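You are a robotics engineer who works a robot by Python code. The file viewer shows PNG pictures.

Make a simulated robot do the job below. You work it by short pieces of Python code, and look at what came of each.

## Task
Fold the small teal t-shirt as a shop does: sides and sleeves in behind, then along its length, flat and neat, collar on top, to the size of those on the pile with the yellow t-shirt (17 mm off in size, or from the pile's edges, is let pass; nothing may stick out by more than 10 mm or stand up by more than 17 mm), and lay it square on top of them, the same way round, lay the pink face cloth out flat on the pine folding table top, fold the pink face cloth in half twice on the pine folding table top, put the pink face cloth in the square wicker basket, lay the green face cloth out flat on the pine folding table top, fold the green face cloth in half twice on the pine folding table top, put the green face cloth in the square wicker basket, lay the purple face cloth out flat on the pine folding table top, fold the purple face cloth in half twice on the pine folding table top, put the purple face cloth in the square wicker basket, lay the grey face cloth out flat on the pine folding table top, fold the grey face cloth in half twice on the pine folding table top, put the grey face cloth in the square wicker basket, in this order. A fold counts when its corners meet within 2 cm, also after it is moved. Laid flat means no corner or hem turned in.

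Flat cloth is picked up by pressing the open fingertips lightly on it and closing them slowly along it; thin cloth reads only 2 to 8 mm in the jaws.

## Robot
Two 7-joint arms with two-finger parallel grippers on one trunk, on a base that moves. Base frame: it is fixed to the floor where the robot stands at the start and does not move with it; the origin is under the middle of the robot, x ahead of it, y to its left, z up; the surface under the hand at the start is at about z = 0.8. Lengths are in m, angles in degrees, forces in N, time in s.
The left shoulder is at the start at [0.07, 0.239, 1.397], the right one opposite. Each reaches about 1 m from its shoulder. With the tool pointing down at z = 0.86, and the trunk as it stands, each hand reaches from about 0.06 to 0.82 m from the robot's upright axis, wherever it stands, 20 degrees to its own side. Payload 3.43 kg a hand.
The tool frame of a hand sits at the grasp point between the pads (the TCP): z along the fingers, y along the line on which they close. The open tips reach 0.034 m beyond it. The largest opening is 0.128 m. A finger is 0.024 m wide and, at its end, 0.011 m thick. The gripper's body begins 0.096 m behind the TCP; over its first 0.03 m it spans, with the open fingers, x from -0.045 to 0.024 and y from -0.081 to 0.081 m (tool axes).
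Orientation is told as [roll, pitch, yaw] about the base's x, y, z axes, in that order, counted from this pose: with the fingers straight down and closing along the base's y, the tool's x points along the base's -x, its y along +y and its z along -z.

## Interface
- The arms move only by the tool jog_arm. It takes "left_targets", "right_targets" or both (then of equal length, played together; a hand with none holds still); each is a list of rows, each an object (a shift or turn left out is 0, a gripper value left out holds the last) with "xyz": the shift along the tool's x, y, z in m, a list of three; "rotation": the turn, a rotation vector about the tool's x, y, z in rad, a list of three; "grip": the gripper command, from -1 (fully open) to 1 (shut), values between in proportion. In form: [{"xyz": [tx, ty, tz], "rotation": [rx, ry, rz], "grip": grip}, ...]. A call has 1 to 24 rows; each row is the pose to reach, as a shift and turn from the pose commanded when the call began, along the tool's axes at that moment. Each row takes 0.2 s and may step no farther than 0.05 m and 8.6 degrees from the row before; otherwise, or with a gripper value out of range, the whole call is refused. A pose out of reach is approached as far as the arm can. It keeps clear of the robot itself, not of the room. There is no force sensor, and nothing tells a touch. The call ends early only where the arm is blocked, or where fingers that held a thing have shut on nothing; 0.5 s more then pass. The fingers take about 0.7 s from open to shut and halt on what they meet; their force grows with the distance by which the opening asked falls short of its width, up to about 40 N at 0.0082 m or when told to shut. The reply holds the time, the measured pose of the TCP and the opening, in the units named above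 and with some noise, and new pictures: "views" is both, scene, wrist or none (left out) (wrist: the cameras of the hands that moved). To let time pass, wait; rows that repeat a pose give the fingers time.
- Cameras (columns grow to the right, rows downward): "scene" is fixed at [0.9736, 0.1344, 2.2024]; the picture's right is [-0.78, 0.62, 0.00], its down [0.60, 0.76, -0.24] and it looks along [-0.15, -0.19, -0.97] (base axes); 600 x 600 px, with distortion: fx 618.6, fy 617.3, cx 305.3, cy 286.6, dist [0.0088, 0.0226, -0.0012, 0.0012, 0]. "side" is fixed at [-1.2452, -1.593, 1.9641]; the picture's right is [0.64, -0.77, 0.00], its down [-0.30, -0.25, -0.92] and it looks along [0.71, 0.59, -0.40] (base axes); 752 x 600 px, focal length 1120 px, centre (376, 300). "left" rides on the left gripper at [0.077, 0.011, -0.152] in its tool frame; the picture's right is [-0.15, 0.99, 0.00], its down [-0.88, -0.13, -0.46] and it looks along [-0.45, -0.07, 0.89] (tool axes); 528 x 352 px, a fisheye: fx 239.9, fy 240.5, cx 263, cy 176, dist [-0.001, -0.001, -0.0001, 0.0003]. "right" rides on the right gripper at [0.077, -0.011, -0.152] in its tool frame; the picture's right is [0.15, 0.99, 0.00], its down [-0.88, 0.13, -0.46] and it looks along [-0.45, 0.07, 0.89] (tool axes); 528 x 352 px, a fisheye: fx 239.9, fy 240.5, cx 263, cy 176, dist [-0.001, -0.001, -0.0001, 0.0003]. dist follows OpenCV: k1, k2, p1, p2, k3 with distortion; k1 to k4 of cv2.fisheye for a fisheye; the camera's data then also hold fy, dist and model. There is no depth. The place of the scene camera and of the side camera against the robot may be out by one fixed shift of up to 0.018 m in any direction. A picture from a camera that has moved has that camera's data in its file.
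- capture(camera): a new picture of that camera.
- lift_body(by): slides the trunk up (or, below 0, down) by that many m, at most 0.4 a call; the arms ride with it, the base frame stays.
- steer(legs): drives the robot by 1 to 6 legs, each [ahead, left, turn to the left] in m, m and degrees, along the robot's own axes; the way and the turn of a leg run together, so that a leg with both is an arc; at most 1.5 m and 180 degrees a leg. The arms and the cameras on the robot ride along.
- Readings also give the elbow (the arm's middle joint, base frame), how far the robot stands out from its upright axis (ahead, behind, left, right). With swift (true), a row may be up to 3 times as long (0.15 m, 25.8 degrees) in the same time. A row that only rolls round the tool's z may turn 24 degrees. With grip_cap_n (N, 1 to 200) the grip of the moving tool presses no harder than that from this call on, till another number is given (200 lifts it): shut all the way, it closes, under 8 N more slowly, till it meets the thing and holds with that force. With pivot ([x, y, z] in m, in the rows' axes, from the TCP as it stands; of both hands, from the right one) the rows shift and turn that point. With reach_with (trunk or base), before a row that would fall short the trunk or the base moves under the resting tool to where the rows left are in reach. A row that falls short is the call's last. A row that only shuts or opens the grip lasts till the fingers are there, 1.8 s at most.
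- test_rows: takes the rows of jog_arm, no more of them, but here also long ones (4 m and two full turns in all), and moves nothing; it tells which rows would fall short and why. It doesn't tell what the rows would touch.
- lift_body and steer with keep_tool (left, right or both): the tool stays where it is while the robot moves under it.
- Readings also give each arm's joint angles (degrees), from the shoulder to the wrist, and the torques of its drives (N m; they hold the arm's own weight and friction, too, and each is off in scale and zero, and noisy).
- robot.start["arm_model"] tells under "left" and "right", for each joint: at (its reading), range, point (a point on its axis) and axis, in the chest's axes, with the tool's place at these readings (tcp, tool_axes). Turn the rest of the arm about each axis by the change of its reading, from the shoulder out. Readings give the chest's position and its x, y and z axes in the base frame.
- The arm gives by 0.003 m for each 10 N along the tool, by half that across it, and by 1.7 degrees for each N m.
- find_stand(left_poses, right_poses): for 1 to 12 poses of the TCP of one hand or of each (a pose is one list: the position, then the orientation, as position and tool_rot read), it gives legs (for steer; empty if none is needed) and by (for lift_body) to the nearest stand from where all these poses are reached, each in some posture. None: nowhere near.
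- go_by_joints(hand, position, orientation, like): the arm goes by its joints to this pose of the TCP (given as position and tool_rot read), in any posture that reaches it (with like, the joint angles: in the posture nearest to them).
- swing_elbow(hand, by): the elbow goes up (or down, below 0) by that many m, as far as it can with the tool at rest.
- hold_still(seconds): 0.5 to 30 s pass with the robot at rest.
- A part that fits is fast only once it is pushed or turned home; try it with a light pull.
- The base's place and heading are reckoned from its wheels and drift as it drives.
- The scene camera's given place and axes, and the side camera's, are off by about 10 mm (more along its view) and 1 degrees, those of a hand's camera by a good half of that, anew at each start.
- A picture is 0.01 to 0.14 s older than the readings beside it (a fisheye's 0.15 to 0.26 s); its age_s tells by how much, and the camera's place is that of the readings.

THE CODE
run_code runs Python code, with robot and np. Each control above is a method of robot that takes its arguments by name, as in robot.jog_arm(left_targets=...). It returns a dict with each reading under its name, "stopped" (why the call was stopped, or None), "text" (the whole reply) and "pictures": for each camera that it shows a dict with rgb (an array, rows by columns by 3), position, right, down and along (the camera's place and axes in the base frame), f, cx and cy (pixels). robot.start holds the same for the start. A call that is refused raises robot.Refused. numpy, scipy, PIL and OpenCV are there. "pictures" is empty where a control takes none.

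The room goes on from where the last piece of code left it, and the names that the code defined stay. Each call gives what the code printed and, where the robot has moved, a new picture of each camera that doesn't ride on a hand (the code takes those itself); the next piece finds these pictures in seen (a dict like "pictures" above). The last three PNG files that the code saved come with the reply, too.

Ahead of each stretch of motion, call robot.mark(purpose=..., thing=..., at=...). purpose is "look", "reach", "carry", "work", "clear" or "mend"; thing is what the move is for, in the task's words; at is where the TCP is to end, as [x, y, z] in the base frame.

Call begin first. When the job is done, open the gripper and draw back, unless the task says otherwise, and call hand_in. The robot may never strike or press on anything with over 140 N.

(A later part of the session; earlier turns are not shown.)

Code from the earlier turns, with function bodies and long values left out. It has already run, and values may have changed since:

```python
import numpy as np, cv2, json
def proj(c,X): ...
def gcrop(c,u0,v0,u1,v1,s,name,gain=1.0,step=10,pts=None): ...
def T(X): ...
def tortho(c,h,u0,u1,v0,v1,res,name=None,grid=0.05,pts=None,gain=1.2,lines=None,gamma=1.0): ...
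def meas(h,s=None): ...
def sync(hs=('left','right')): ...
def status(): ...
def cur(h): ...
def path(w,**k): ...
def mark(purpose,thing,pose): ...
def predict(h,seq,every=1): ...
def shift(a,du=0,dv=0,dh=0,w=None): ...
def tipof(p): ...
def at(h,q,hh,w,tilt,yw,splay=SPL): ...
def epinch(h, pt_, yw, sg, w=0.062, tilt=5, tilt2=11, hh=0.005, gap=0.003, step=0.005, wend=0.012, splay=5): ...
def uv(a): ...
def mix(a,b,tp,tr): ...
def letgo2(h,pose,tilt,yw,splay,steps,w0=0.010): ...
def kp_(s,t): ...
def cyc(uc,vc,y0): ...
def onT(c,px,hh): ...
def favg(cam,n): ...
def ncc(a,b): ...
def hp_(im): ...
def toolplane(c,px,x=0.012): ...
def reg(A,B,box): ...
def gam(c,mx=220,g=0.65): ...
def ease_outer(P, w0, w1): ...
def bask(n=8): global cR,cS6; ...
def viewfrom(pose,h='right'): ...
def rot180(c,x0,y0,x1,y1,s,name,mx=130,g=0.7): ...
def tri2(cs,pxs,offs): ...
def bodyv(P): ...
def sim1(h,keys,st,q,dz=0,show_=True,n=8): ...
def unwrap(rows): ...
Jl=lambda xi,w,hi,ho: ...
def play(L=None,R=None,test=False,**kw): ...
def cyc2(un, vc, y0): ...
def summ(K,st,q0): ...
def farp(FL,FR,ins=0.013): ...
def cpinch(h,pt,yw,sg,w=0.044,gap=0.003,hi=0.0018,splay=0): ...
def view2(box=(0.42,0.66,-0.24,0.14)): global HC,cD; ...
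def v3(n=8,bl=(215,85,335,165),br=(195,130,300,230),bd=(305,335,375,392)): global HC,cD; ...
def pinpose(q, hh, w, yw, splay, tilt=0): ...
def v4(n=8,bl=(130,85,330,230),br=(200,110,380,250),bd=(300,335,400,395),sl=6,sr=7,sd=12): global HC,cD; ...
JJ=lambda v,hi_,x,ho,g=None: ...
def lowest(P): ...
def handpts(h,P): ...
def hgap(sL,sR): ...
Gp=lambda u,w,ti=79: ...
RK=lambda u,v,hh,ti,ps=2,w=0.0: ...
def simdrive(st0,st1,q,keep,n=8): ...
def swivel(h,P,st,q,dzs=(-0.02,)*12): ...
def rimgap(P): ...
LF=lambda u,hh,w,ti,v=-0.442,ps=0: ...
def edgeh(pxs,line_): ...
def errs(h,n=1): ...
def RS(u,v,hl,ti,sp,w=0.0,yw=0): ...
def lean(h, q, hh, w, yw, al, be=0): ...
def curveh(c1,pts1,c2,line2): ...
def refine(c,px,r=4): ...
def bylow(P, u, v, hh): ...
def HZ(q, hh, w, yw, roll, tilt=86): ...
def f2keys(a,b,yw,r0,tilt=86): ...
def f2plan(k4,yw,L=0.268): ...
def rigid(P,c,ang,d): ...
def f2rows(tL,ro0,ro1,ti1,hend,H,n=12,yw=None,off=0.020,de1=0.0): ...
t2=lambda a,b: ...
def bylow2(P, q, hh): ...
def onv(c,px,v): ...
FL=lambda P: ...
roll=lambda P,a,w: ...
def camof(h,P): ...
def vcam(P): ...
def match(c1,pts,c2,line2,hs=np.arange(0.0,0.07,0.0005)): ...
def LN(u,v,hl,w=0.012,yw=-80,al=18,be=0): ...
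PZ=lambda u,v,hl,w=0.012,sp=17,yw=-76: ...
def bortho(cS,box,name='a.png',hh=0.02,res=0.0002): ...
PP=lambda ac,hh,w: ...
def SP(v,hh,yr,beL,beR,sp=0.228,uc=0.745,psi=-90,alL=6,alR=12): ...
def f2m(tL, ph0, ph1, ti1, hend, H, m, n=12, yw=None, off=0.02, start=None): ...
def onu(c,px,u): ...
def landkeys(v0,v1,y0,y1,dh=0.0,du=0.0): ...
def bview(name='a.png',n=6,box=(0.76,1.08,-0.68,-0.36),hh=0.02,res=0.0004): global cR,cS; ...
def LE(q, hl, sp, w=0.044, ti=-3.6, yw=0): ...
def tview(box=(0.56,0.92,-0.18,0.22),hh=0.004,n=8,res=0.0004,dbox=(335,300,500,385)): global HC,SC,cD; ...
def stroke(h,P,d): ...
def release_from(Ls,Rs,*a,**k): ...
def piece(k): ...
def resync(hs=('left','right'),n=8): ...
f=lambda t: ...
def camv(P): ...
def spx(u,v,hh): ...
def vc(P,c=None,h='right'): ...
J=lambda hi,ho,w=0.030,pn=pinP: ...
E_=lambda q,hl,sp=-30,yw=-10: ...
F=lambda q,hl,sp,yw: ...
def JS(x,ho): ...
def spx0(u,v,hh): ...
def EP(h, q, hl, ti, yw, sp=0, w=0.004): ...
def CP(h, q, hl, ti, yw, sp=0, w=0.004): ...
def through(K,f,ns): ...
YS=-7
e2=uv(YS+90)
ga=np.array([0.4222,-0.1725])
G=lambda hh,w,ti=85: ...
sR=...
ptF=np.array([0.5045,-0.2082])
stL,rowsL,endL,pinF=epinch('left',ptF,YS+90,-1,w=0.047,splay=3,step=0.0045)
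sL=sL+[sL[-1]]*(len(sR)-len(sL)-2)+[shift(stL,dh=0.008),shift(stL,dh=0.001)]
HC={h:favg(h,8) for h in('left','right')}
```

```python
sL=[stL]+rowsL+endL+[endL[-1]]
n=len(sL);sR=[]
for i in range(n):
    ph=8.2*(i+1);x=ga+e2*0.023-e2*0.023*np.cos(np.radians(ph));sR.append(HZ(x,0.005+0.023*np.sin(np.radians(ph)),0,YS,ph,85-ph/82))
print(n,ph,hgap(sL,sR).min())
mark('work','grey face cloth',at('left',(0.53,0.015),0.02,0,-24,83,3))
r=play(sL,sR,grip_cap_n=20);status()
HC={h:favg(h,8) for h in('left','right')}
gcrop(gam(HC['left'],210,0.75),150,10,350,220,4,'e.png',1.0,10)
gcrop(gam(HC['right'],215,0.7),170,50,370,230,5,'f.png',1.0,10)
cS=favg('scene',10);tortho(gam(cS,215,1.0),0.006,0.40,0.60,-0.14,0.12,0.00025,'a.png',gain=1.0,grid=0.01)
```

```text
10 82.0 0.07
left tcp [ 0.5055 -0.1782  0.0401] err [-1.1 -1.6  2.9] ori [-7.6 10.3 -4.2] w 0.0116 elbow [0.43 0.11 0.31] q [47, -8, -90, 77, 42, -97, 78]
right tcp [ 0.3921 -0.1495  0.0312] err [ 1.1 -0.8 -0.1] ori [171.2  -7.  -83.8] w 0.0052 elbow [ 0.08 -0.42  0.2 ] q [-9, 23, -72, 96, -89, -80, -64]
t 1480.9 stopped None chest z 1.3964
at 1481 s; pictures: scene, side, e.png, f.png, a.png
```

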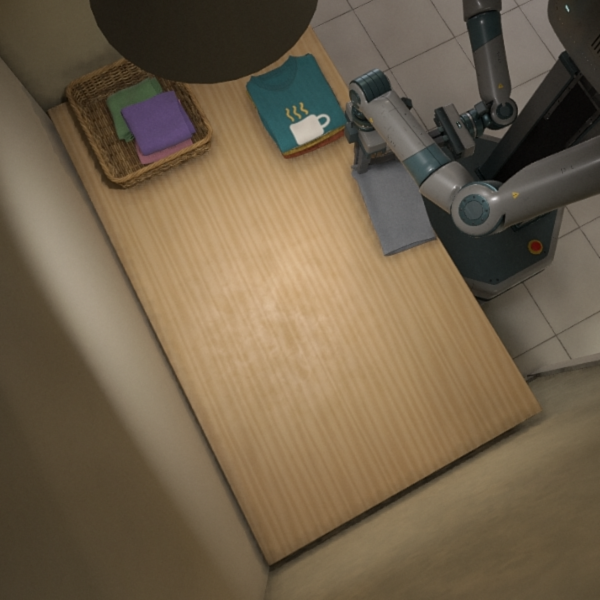

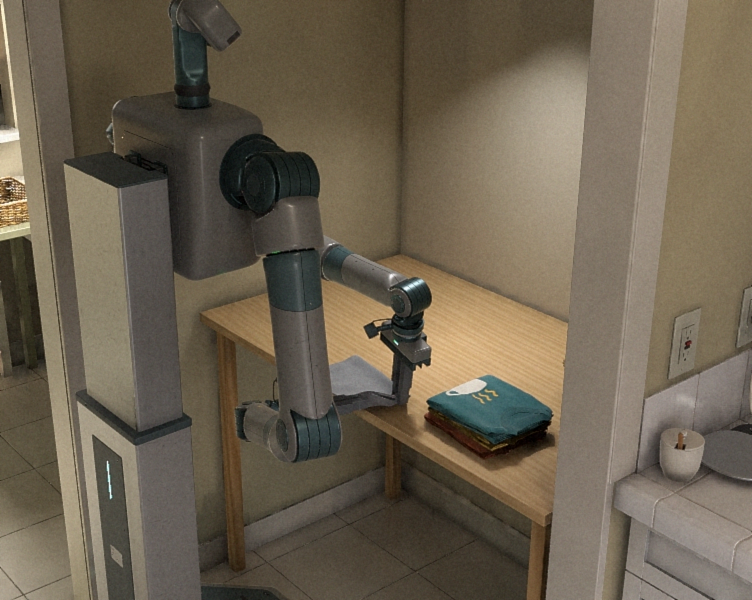

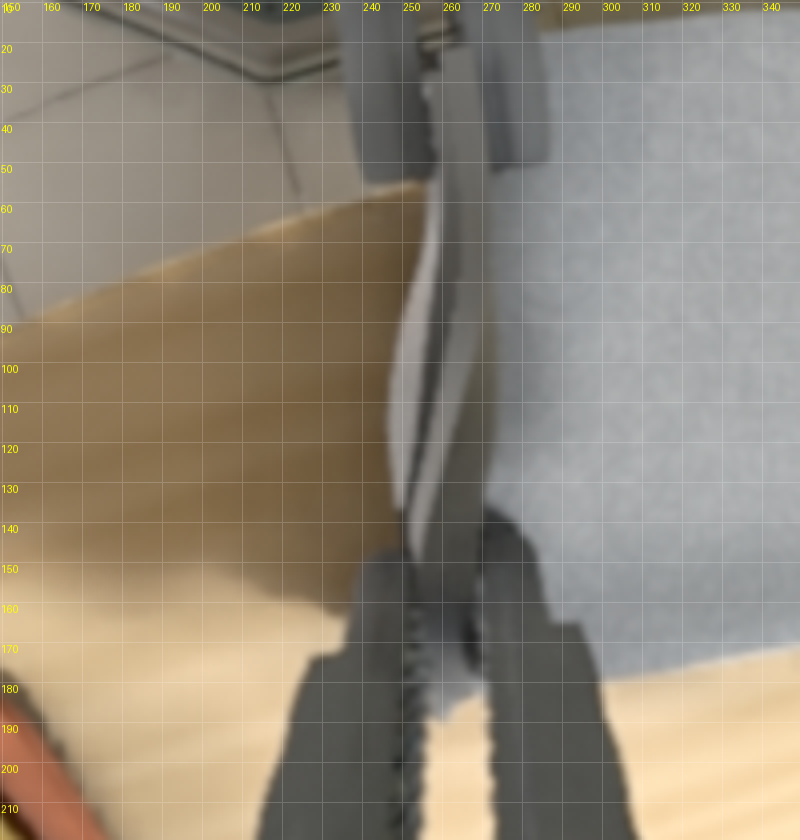

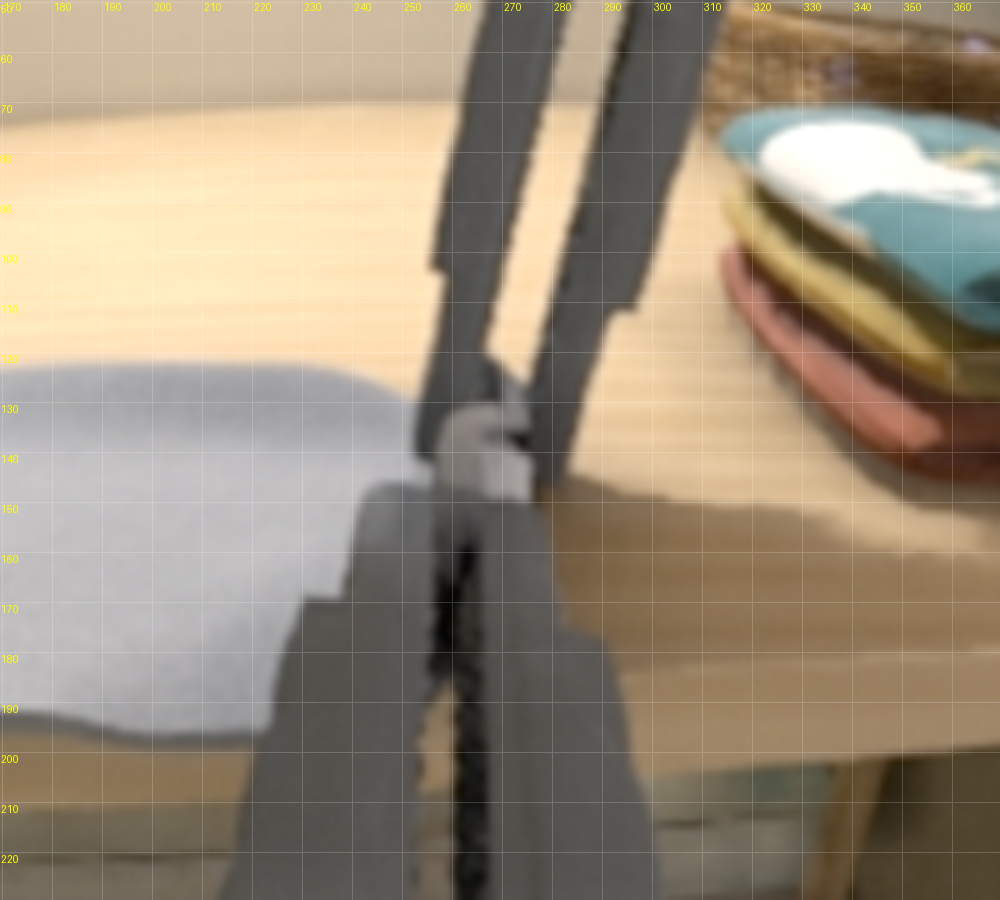

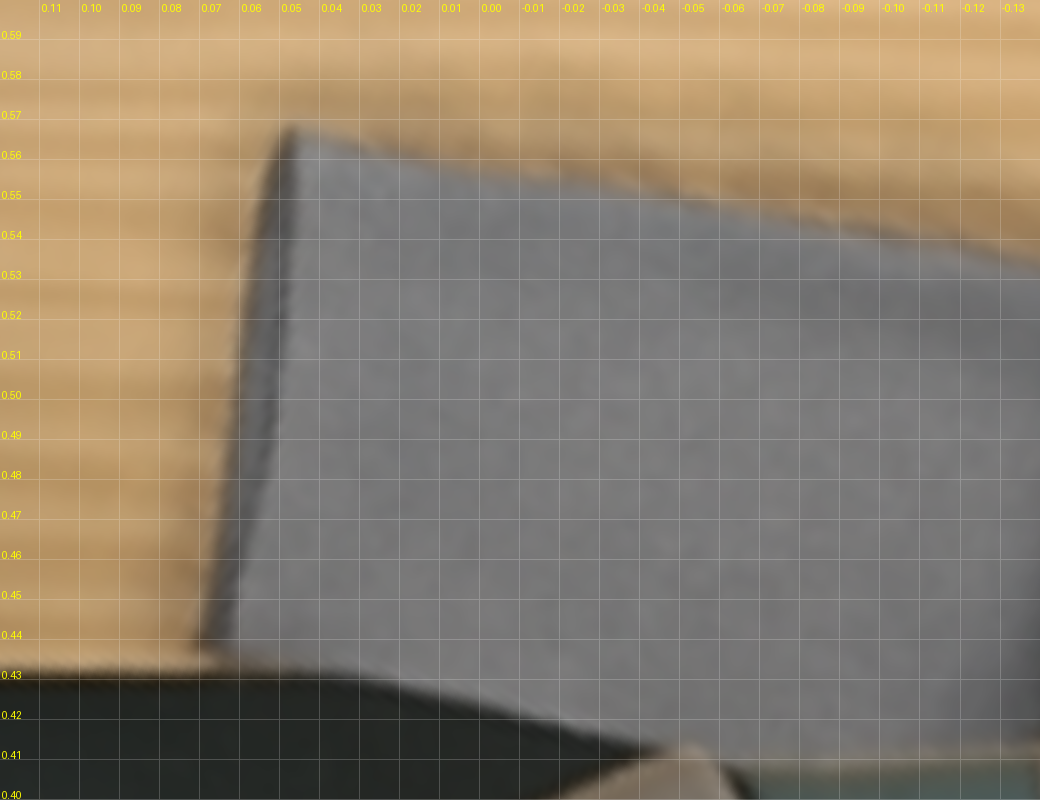

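```python
tL=np.array([0.531,0.0115])
sL,sR=f2m(tL,82,140,-22,0.028,0.062,1,n=14)
print(tipof(cur('left')).round(4),tipof(sR[-1]).round(4),hgap(sL,sR).min());EL=predict('left',sL);ER=predict('right',sR);r=play(sL,sR,test=True)
if 'every row' in r['text'] and EL[:,1].max()<0.475:
    r=play(sL,sR,grip_cap_n=30);status()
    HC={h:favg(h,8) for h in('left','right')}
    gcrop(gam(HC['left'],200,0.7),170,0,390,210,5,'e.png',1.0,10)
    gcrop(gam(HC['right'],215,0.7),160,70,340,250,6,'f.png',1.0,10)
    cS=favg('scene',10);tortho(gam(cS,215,1.0),0.010,0.40,0.60,-0.14,0.12,0.00025,'a.png',gain=1.0,grid=0.01)
```

```text
[ 0.5091 -0.1704  0.0039] [0.4472 0.0353 0.0429] 0.069
left elbow v range 0.14 0.41 h min 0.32 end [0.37 0.41 0.32] q [40, 33, -73, 104, 57, -67, 57] res 0.0
right elbow v range -0.41 -0.25 h min 0.17 end [ 0.11 -0.25  0.17] q [-3, 0, -76, 79, -89, -83, -129] res 0.0
test 14 rows: every row is in reach
left tcp [0.5296 0.0265 0.0587] err [-1.2  2.2 -0.8] ori [ -6.6 -22.   -0. ] w 0.0067 elbow [0.37 0.41 0.32] q [40, 33, -74, 105, 56, -67, 58]
right tcp [0.4148 0.0397 0.0471] err [1.2 0.3 0.7] ori [-130.8   -7.1  -83.9] w 0.0049 elbow [ 0.11 -0.25  0.17] q [-4, 0, -76, 80, -89, -83, -129]
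t 1484.5 stopped None chest z 1.3957
at 1484 s; pictures: scene, side, e.png, f.png, a.png
```

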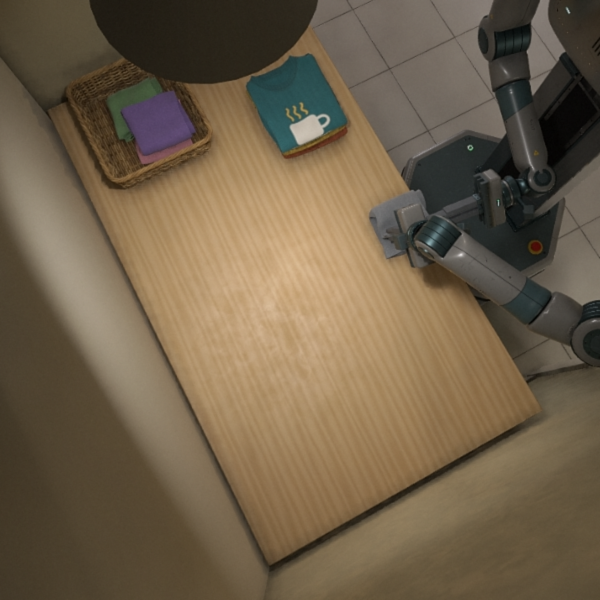

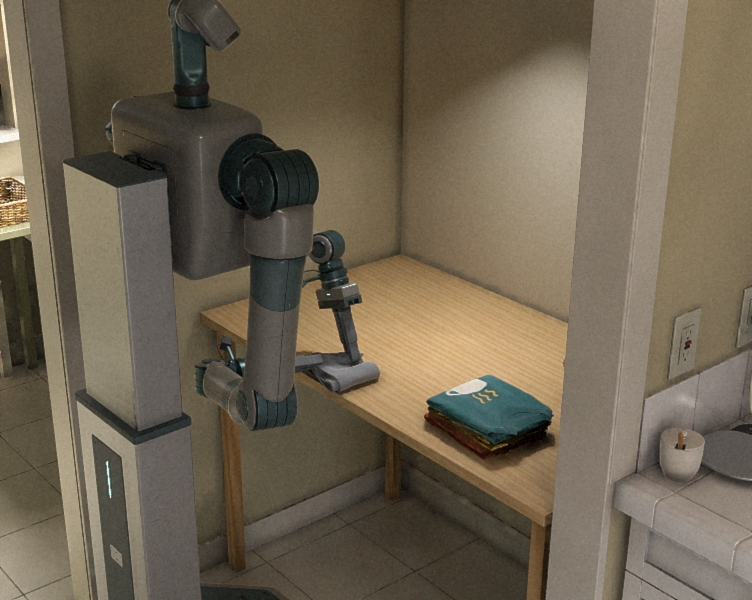

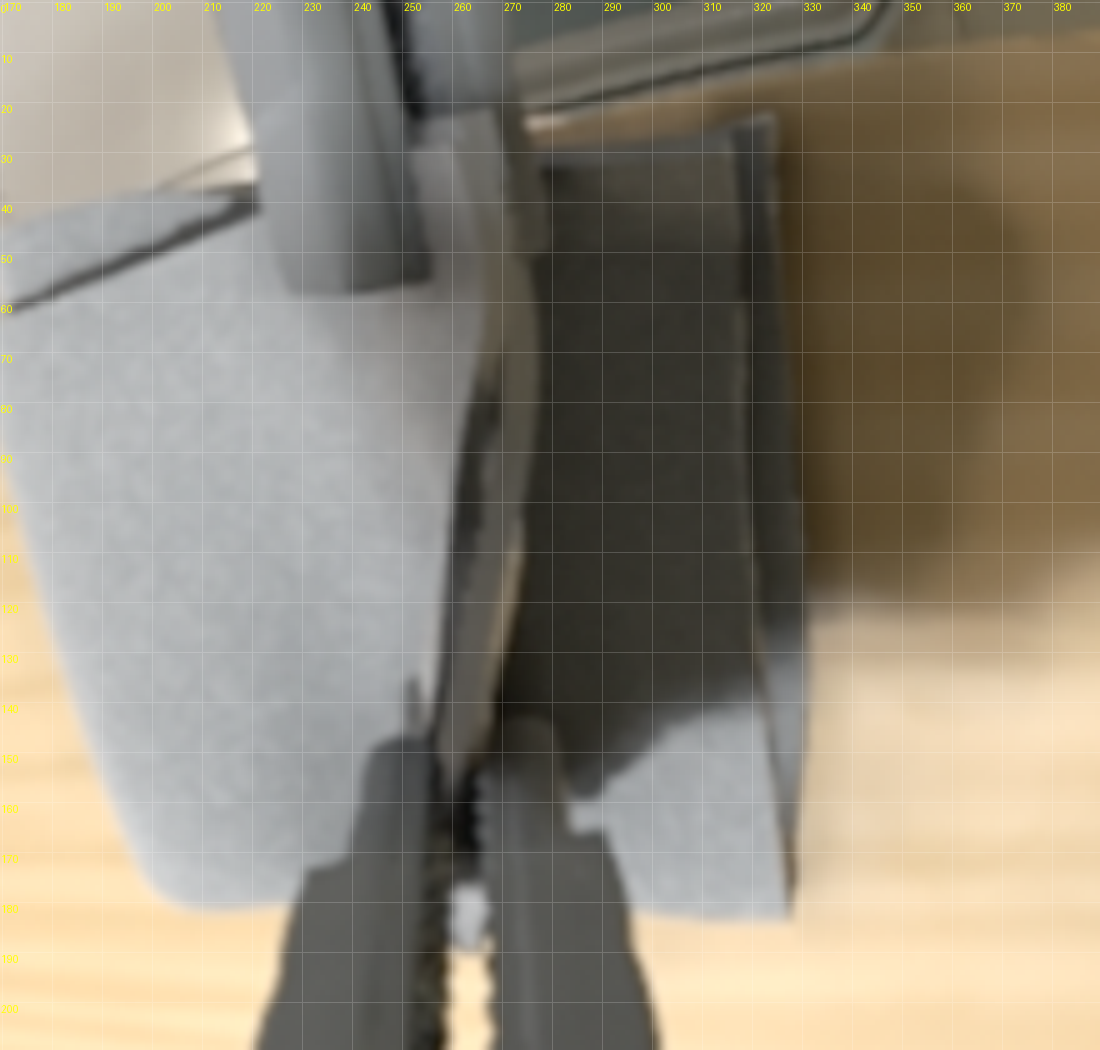

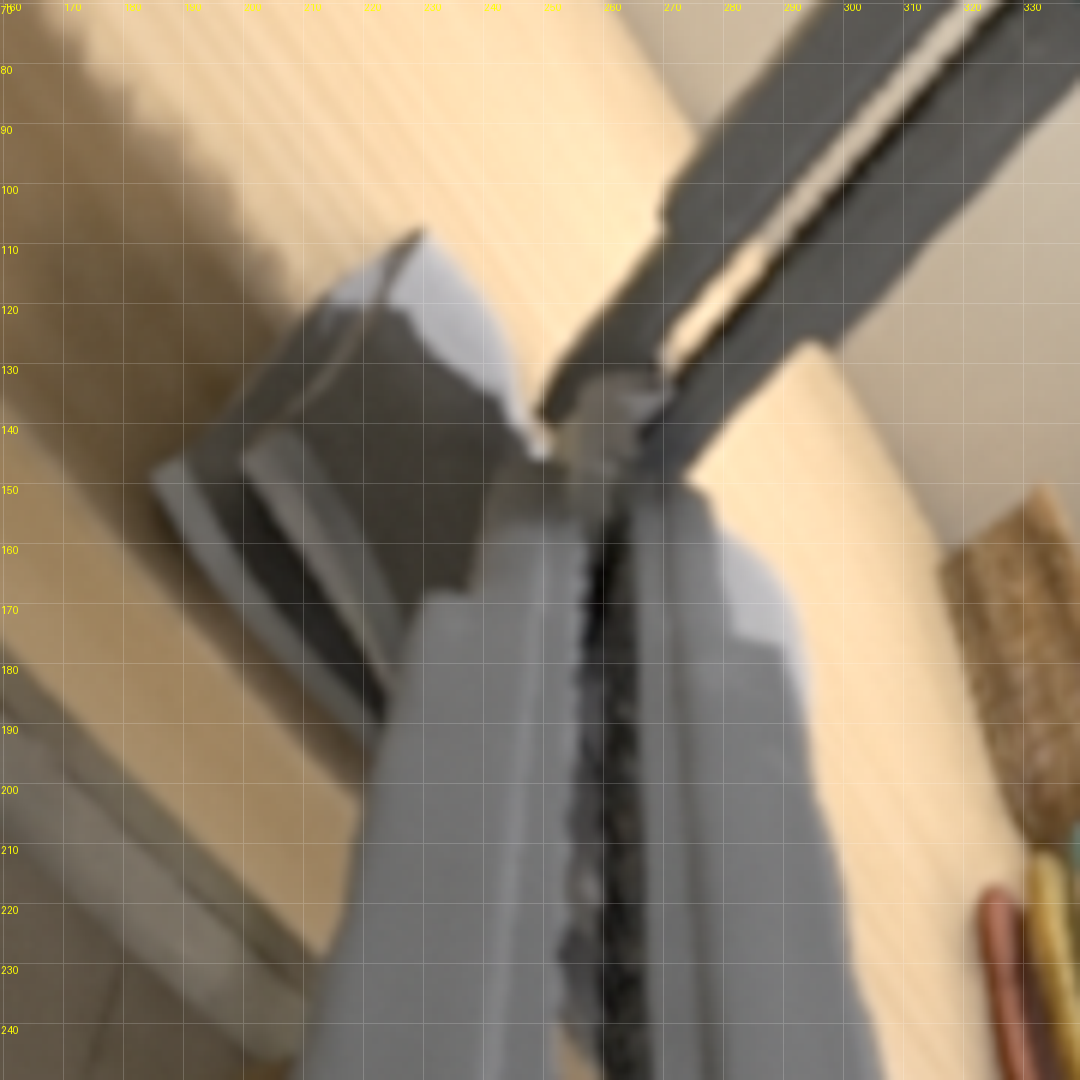

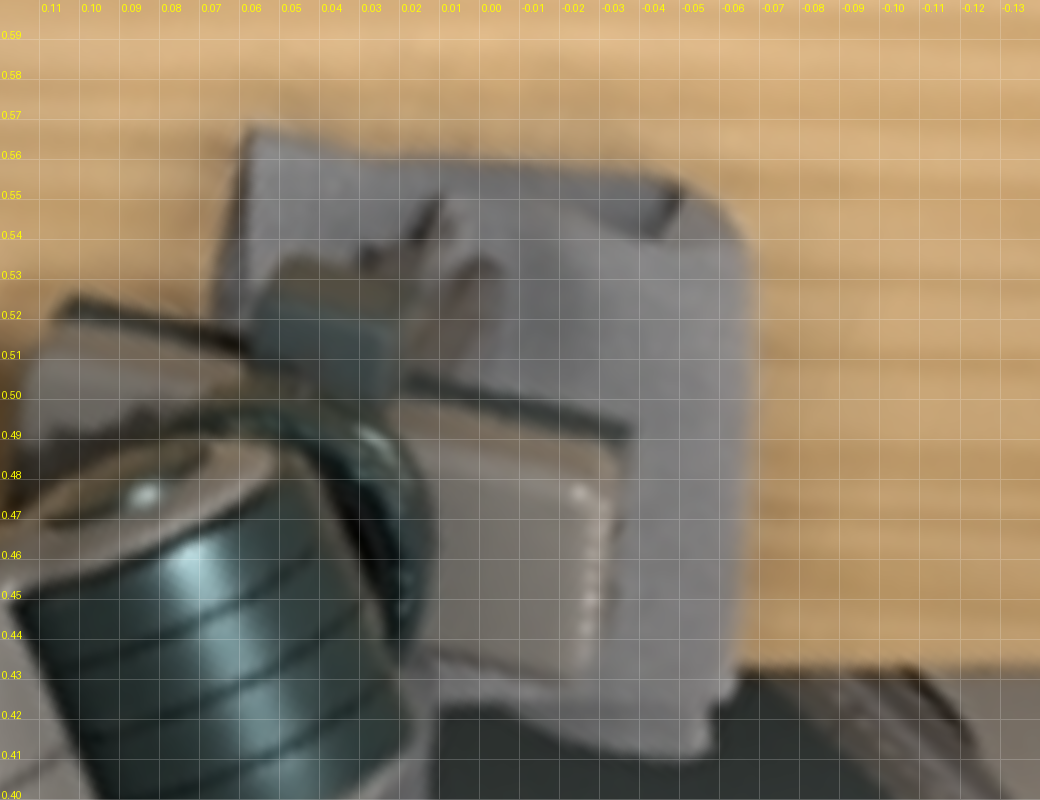

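```python
K2,res=t2((315.5,26),(201,145));K1,res1=t2((323.5,23),(186,148));print('k2',K2,res,'k1',K1,res1,'crease L',t2((327.5,183),(230,108)))
print('upper crease',t2((263,189),(270,131)),'held k3',t2((268,21.5),(254,155)),'k4',t2((253,29),(263,151)),tipof(cur('left')),tipof(cur('right')))
pm,Rm=meas('right')[:2]
for x in (-0.019,-0.022):
  for z in (0.034,0.024,0.014,0.008):
    X=pm+Rm@np.array([-x,0.0,z]);print(x,z,T(X).round(4),proj(HC['left'],X[None])[0].round(1),proj(HC['right'],X[None])[0].round(1))
gcrop(gam(HC['left'],150,0.7),235,10,335,80,11,'e.png',1.0,5)
gcrop(gam(HC['right'],150,0.7),235,110,290,170,16,'f.png',1.0,5)
```

```text
k2 [0.4396 0.0736 0.0186] [0.0016, 0.0016] k1 [0.4377 0.0783 0.0082] [0.0014, 0.0014] crease L (array([0.5658, 0.0573, 0.0114]), [0.0021, 0.0021])
upper crease (array([0.5517, 0.0103, 0.04  ]), [0.002, 0.002]) held k3 (array([0.4322, 0.0511, 0.0496]), [0.0031, 0.0031]) k4 (array([0.4358, 0.0462, 0.0561]), [0.0005, 0.0005]) [0.531  0.0115 0.028 ] [0.44723496 0.03526817 0.0428629 ]
-0.019 0.034 [0.4515 0.0497 0.0557] [265.5  52.9] [260.  136.9]
-0.019 0.024 [0.4416 0.051  0.0567] [262.1  36.1] [259.9 141.2]
-0.019 0.014 [0.4318 0.0522 0.0578] [258.7  19.2] [259.8 145.9]
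-0.019 0.008 [0.4258 0.0529 0.0584] [256.6   9. ] [259.7 149.1]
-0.022 0.034 [0.452  0.052  0.0576] [268.1  53. ] [260.6 133.2]
-0.022 0.024 [0.4421 0.0532 0.0586] [264.8  35.8] [260.5 137.3]
-0.022 0.014 [0.4322 0.0545 0.0597] [261.3  18.6] [260.4 141.8]
-0.022 0.008 [0.4263 0.0552 0.0603] [259.2   8.2] [260.4 144.8]
at 1484 s; pictures: e.png, f.png
```

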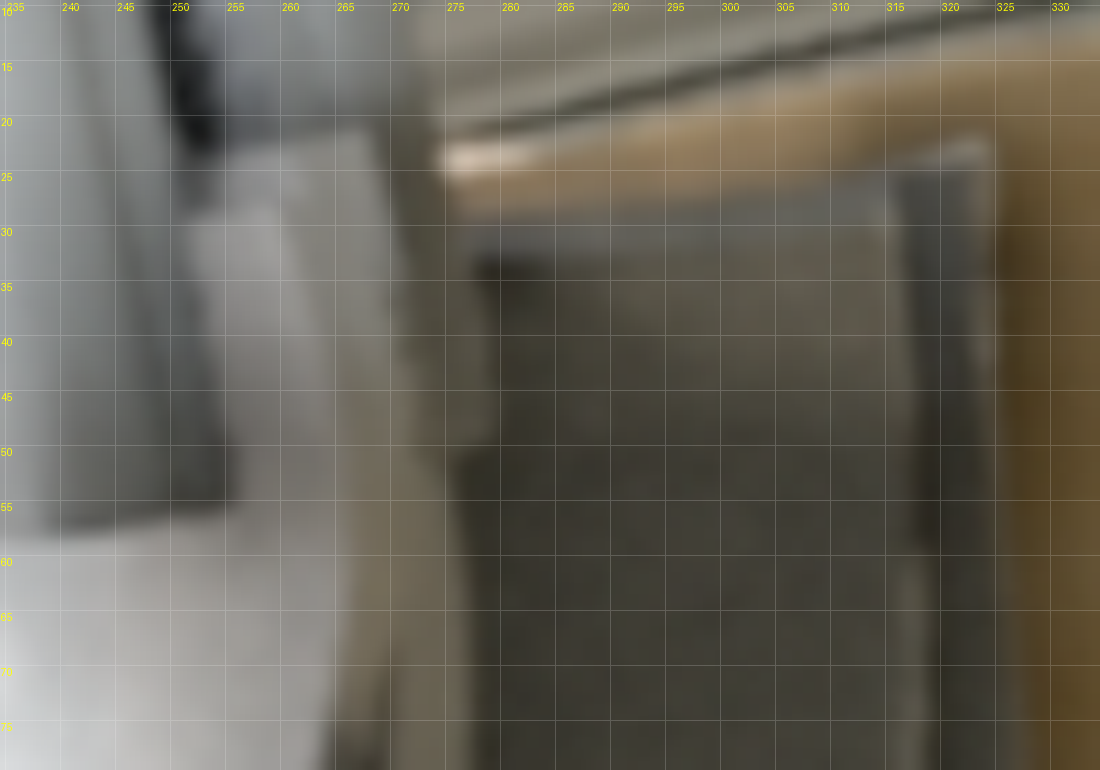

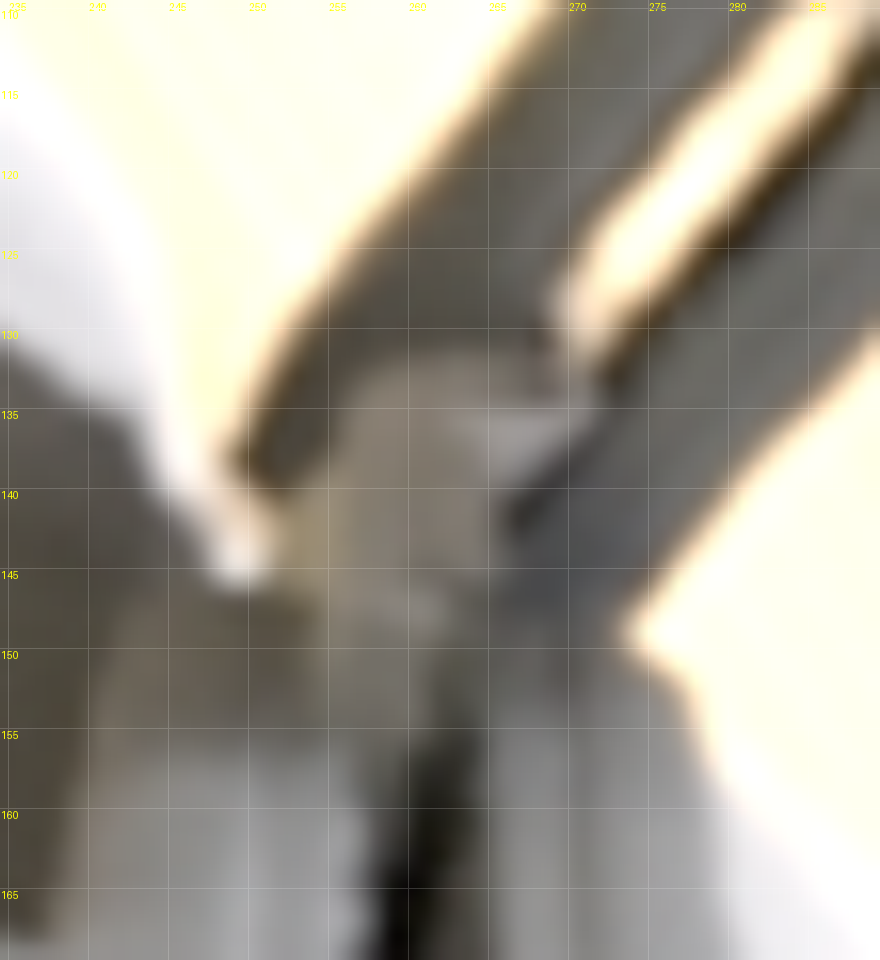

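```python
Lc,Rc=cur('left'),cur('right')
ts=np.linspace(0,1,7)[1:];f=lambda t:t**1.3;b=lambda t:0.012*np.sin(np.pi*t**0.8)
sL=[shift(Lc,0.002*f(t),0.019*f(t),b(t)) for t in ts];sR=[shift(Rc,0.0005*f(t),0.014*f(t),b(t)) for t in ts]
mark('work','grey face cloth',sL[-1]);r=play(sL,sR,grip_cap_n=30);status()
HC={h:favg(h,8) for h in('left','right')}
gcrop(gam(HC['left'],200,0.7),140,0,360,210,5,'e.png',1.0,10)
gcrop(gam(HC['right'],215,0.7),160,70,340,250,6,'f.png',1.0,10)
cS=favg('scene',10);tortho(gam(cS,215,1.0),0.010,0.40,0.60,-0.14,0.12,0.00025,'a.png',gain=1.0,grid=0.01)
```

```text
left tcp [0.5314 0.045  0.0591] err [-1.4  1.7 -0.4] ori [ -6.6 -22.   -0.1] w 0.0067 elbow [0.37 0.42 0.32] q [40, 35, -73, 106, 58, -67, 56]
right tcp [0.415  0.0536 0.0466] err [0.8 0.2 0.2] ori [-130.7   -7.1  -84. ] w 0.0049 elbow [ 0.11 -0.23  0.17] q [-4, -2, -76, 78, -89, -83, -129]
t 1486.1 stopped None chest z 1.3957
at 1486 s; pictures: scene, side, e.png, f.png, a.png
```

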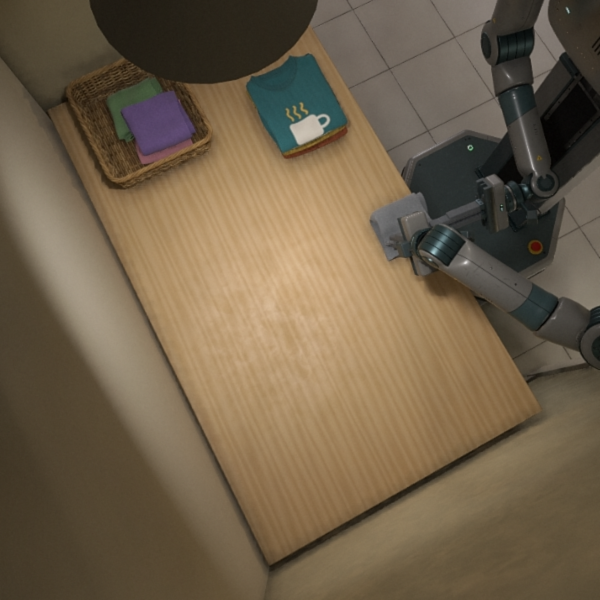

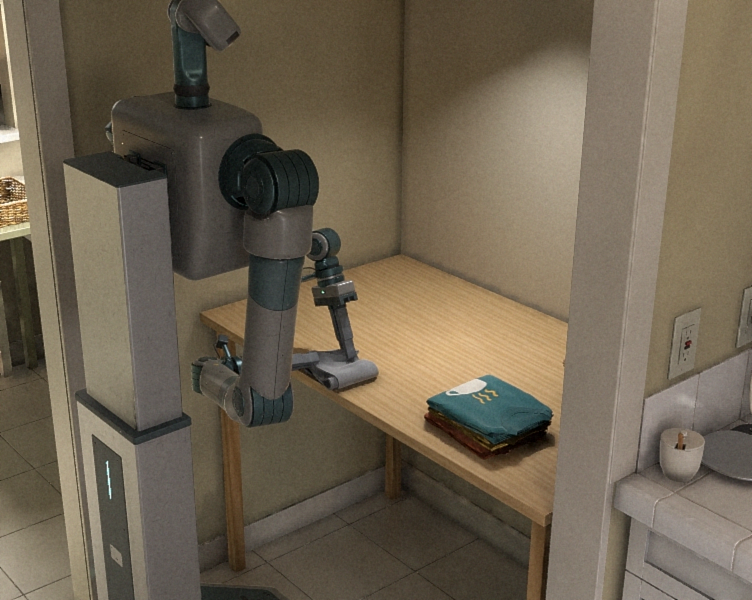

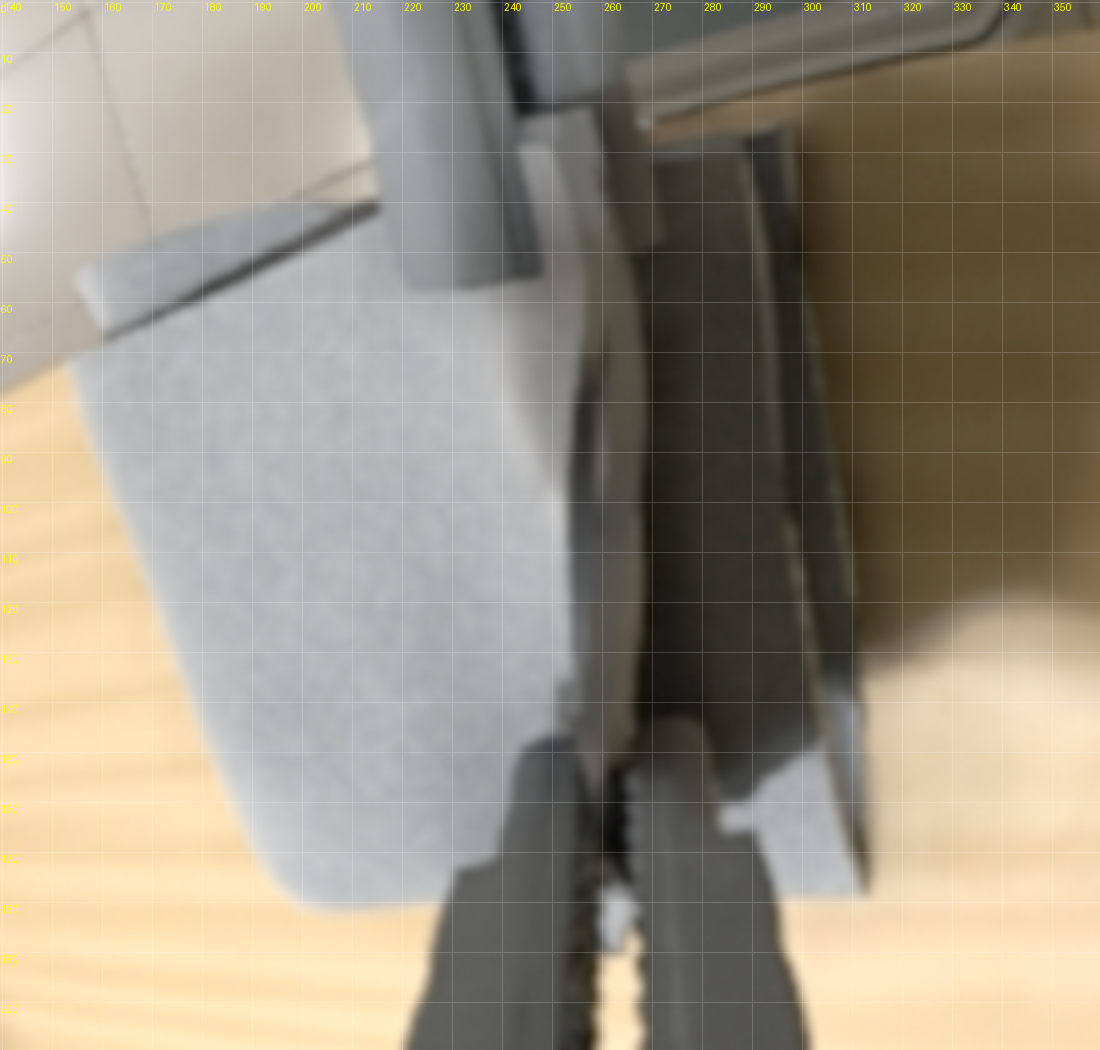

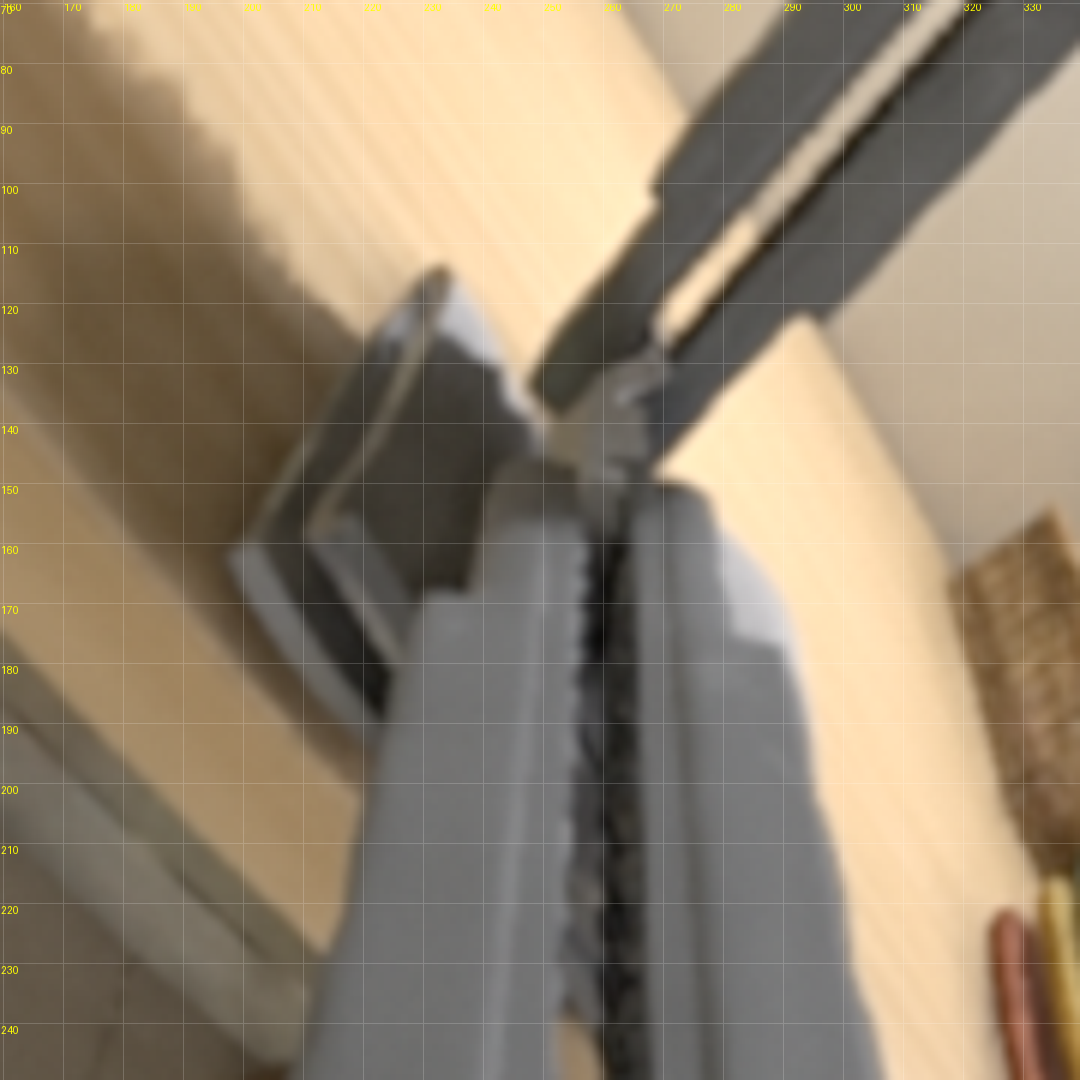

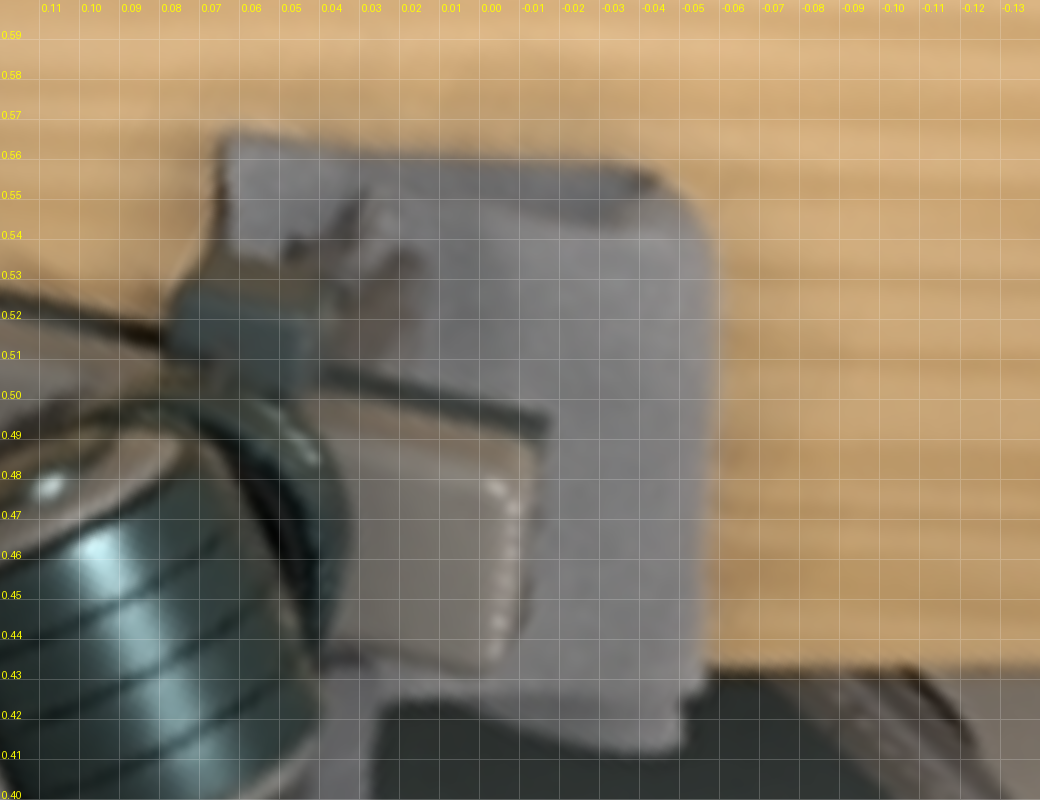

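```python
K2,res=t2((287.5,28),(212,158));K1,res1=t2((297.5,25),(199,162));print('k2',K2,res,'k1',K1,res1,'crease L',t2((313,178),(233.5,114)))
km=(K1[:2]+K2[:2])/2
k3t=km+np.array([-0.0065,0.0]);gb=k3t+uv(-6)*0.019-uv(84)*0.0175;print('clamp target',gb)
Lc,Rc=cur('left'),cur('right')
Ld=shift(Lc,0,0.002,-0.006)
rel=letgo2('left',Ld,-22,YS+90,3,[(0,0.001,0.018,-22),(0.003,0.002,0.032,-21),(0.012,0.004,0.044,-18),(0.026,0.008,0.052,-15),(0.038,0.018,0.054,-11),(0.040,0.038,0.052,-8)],w0=0.007)
sL=[Ld]+rel
Rt=HZ(gb,0.032,0,-6,172,84);sR=[Rc,Rc]+[mix(Rc,Rt,t**1.2,t) for t in np.linspace(0.2,1,5)]
print(hgap(sL,sR).min());EL=predict('left',sL);ER=predict('right',sR);r=play(sL,sR,test=True)
if 'every row' in r['text'] and EL[:,1].max()<0.475 and abs(gb[1]-0.056)<0.008 and abs(gb[0]-0.449)<0.006:
    mark('work','grey face cloth',sR[-1]);r=play(sL,sR);status()
    HC={h:favg(h,10) for h in('left','right')}
    gcrop(gam(HC['left'],200,0.7),110,10,330,210,5,'e.png',1.0,10)
    gcrop(gam(HC['right'],215,0.7),180,70,340,250,6,'f.png',1.0,10)
    cS=favg('scene',10);tortho(gam(cS,215,1.0),0.014,0.40,0.60,-0.14,0.12,0.00025,'a.png',gain=1.0,grid=0.01)
```

```text
k2 [0.4385 0.0737 0.0188] [0.0009, 0.0009] k1 [0.4368 0.0779 0.0087] [0.0018, 0.0018] crease L (array([0.5626, 0.0632, 0.0109]), [0.0022, 0.0022])
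clamp target [0.44821667 0.05640983]
0.071
left elbow v range 0.4 0.42 h min 0.32 end [0.4  0.4  0.34] q [46, 32, -77, 110, 53, -83, 66] res 0.0001
right elbow v range -0.23 -0.23 h min 0.17 end [ 0.11 -0.23  0.17] q [-3, -2, -76, 75, -89, -82, -159] res 0.0001
test 7 rows: every row is in reach
left tcp [0.5345 0.0547 0.0948] err [ 0.5 -0.1 -1.1] ori [-6.6 -8.5 -2.2] w 0.0519 elbow [0.4  0.4  0.34] q [46, 32, -77, 111, 52, -83, 67]
right tcp [0.4147 0.0611 0.0356] err [0.1 1.1 0. ] ori [-98.7  -5.7 -83.7] w 0.0049 elbow [ 0.12 -0.23  0.17] q [-3, -2, -77, 75, -89, -83, -159]
t 1488.8 stopped None chest z 1.3955
at 1489 s; pictures: scene, side, e.png, f.png, a.png
```

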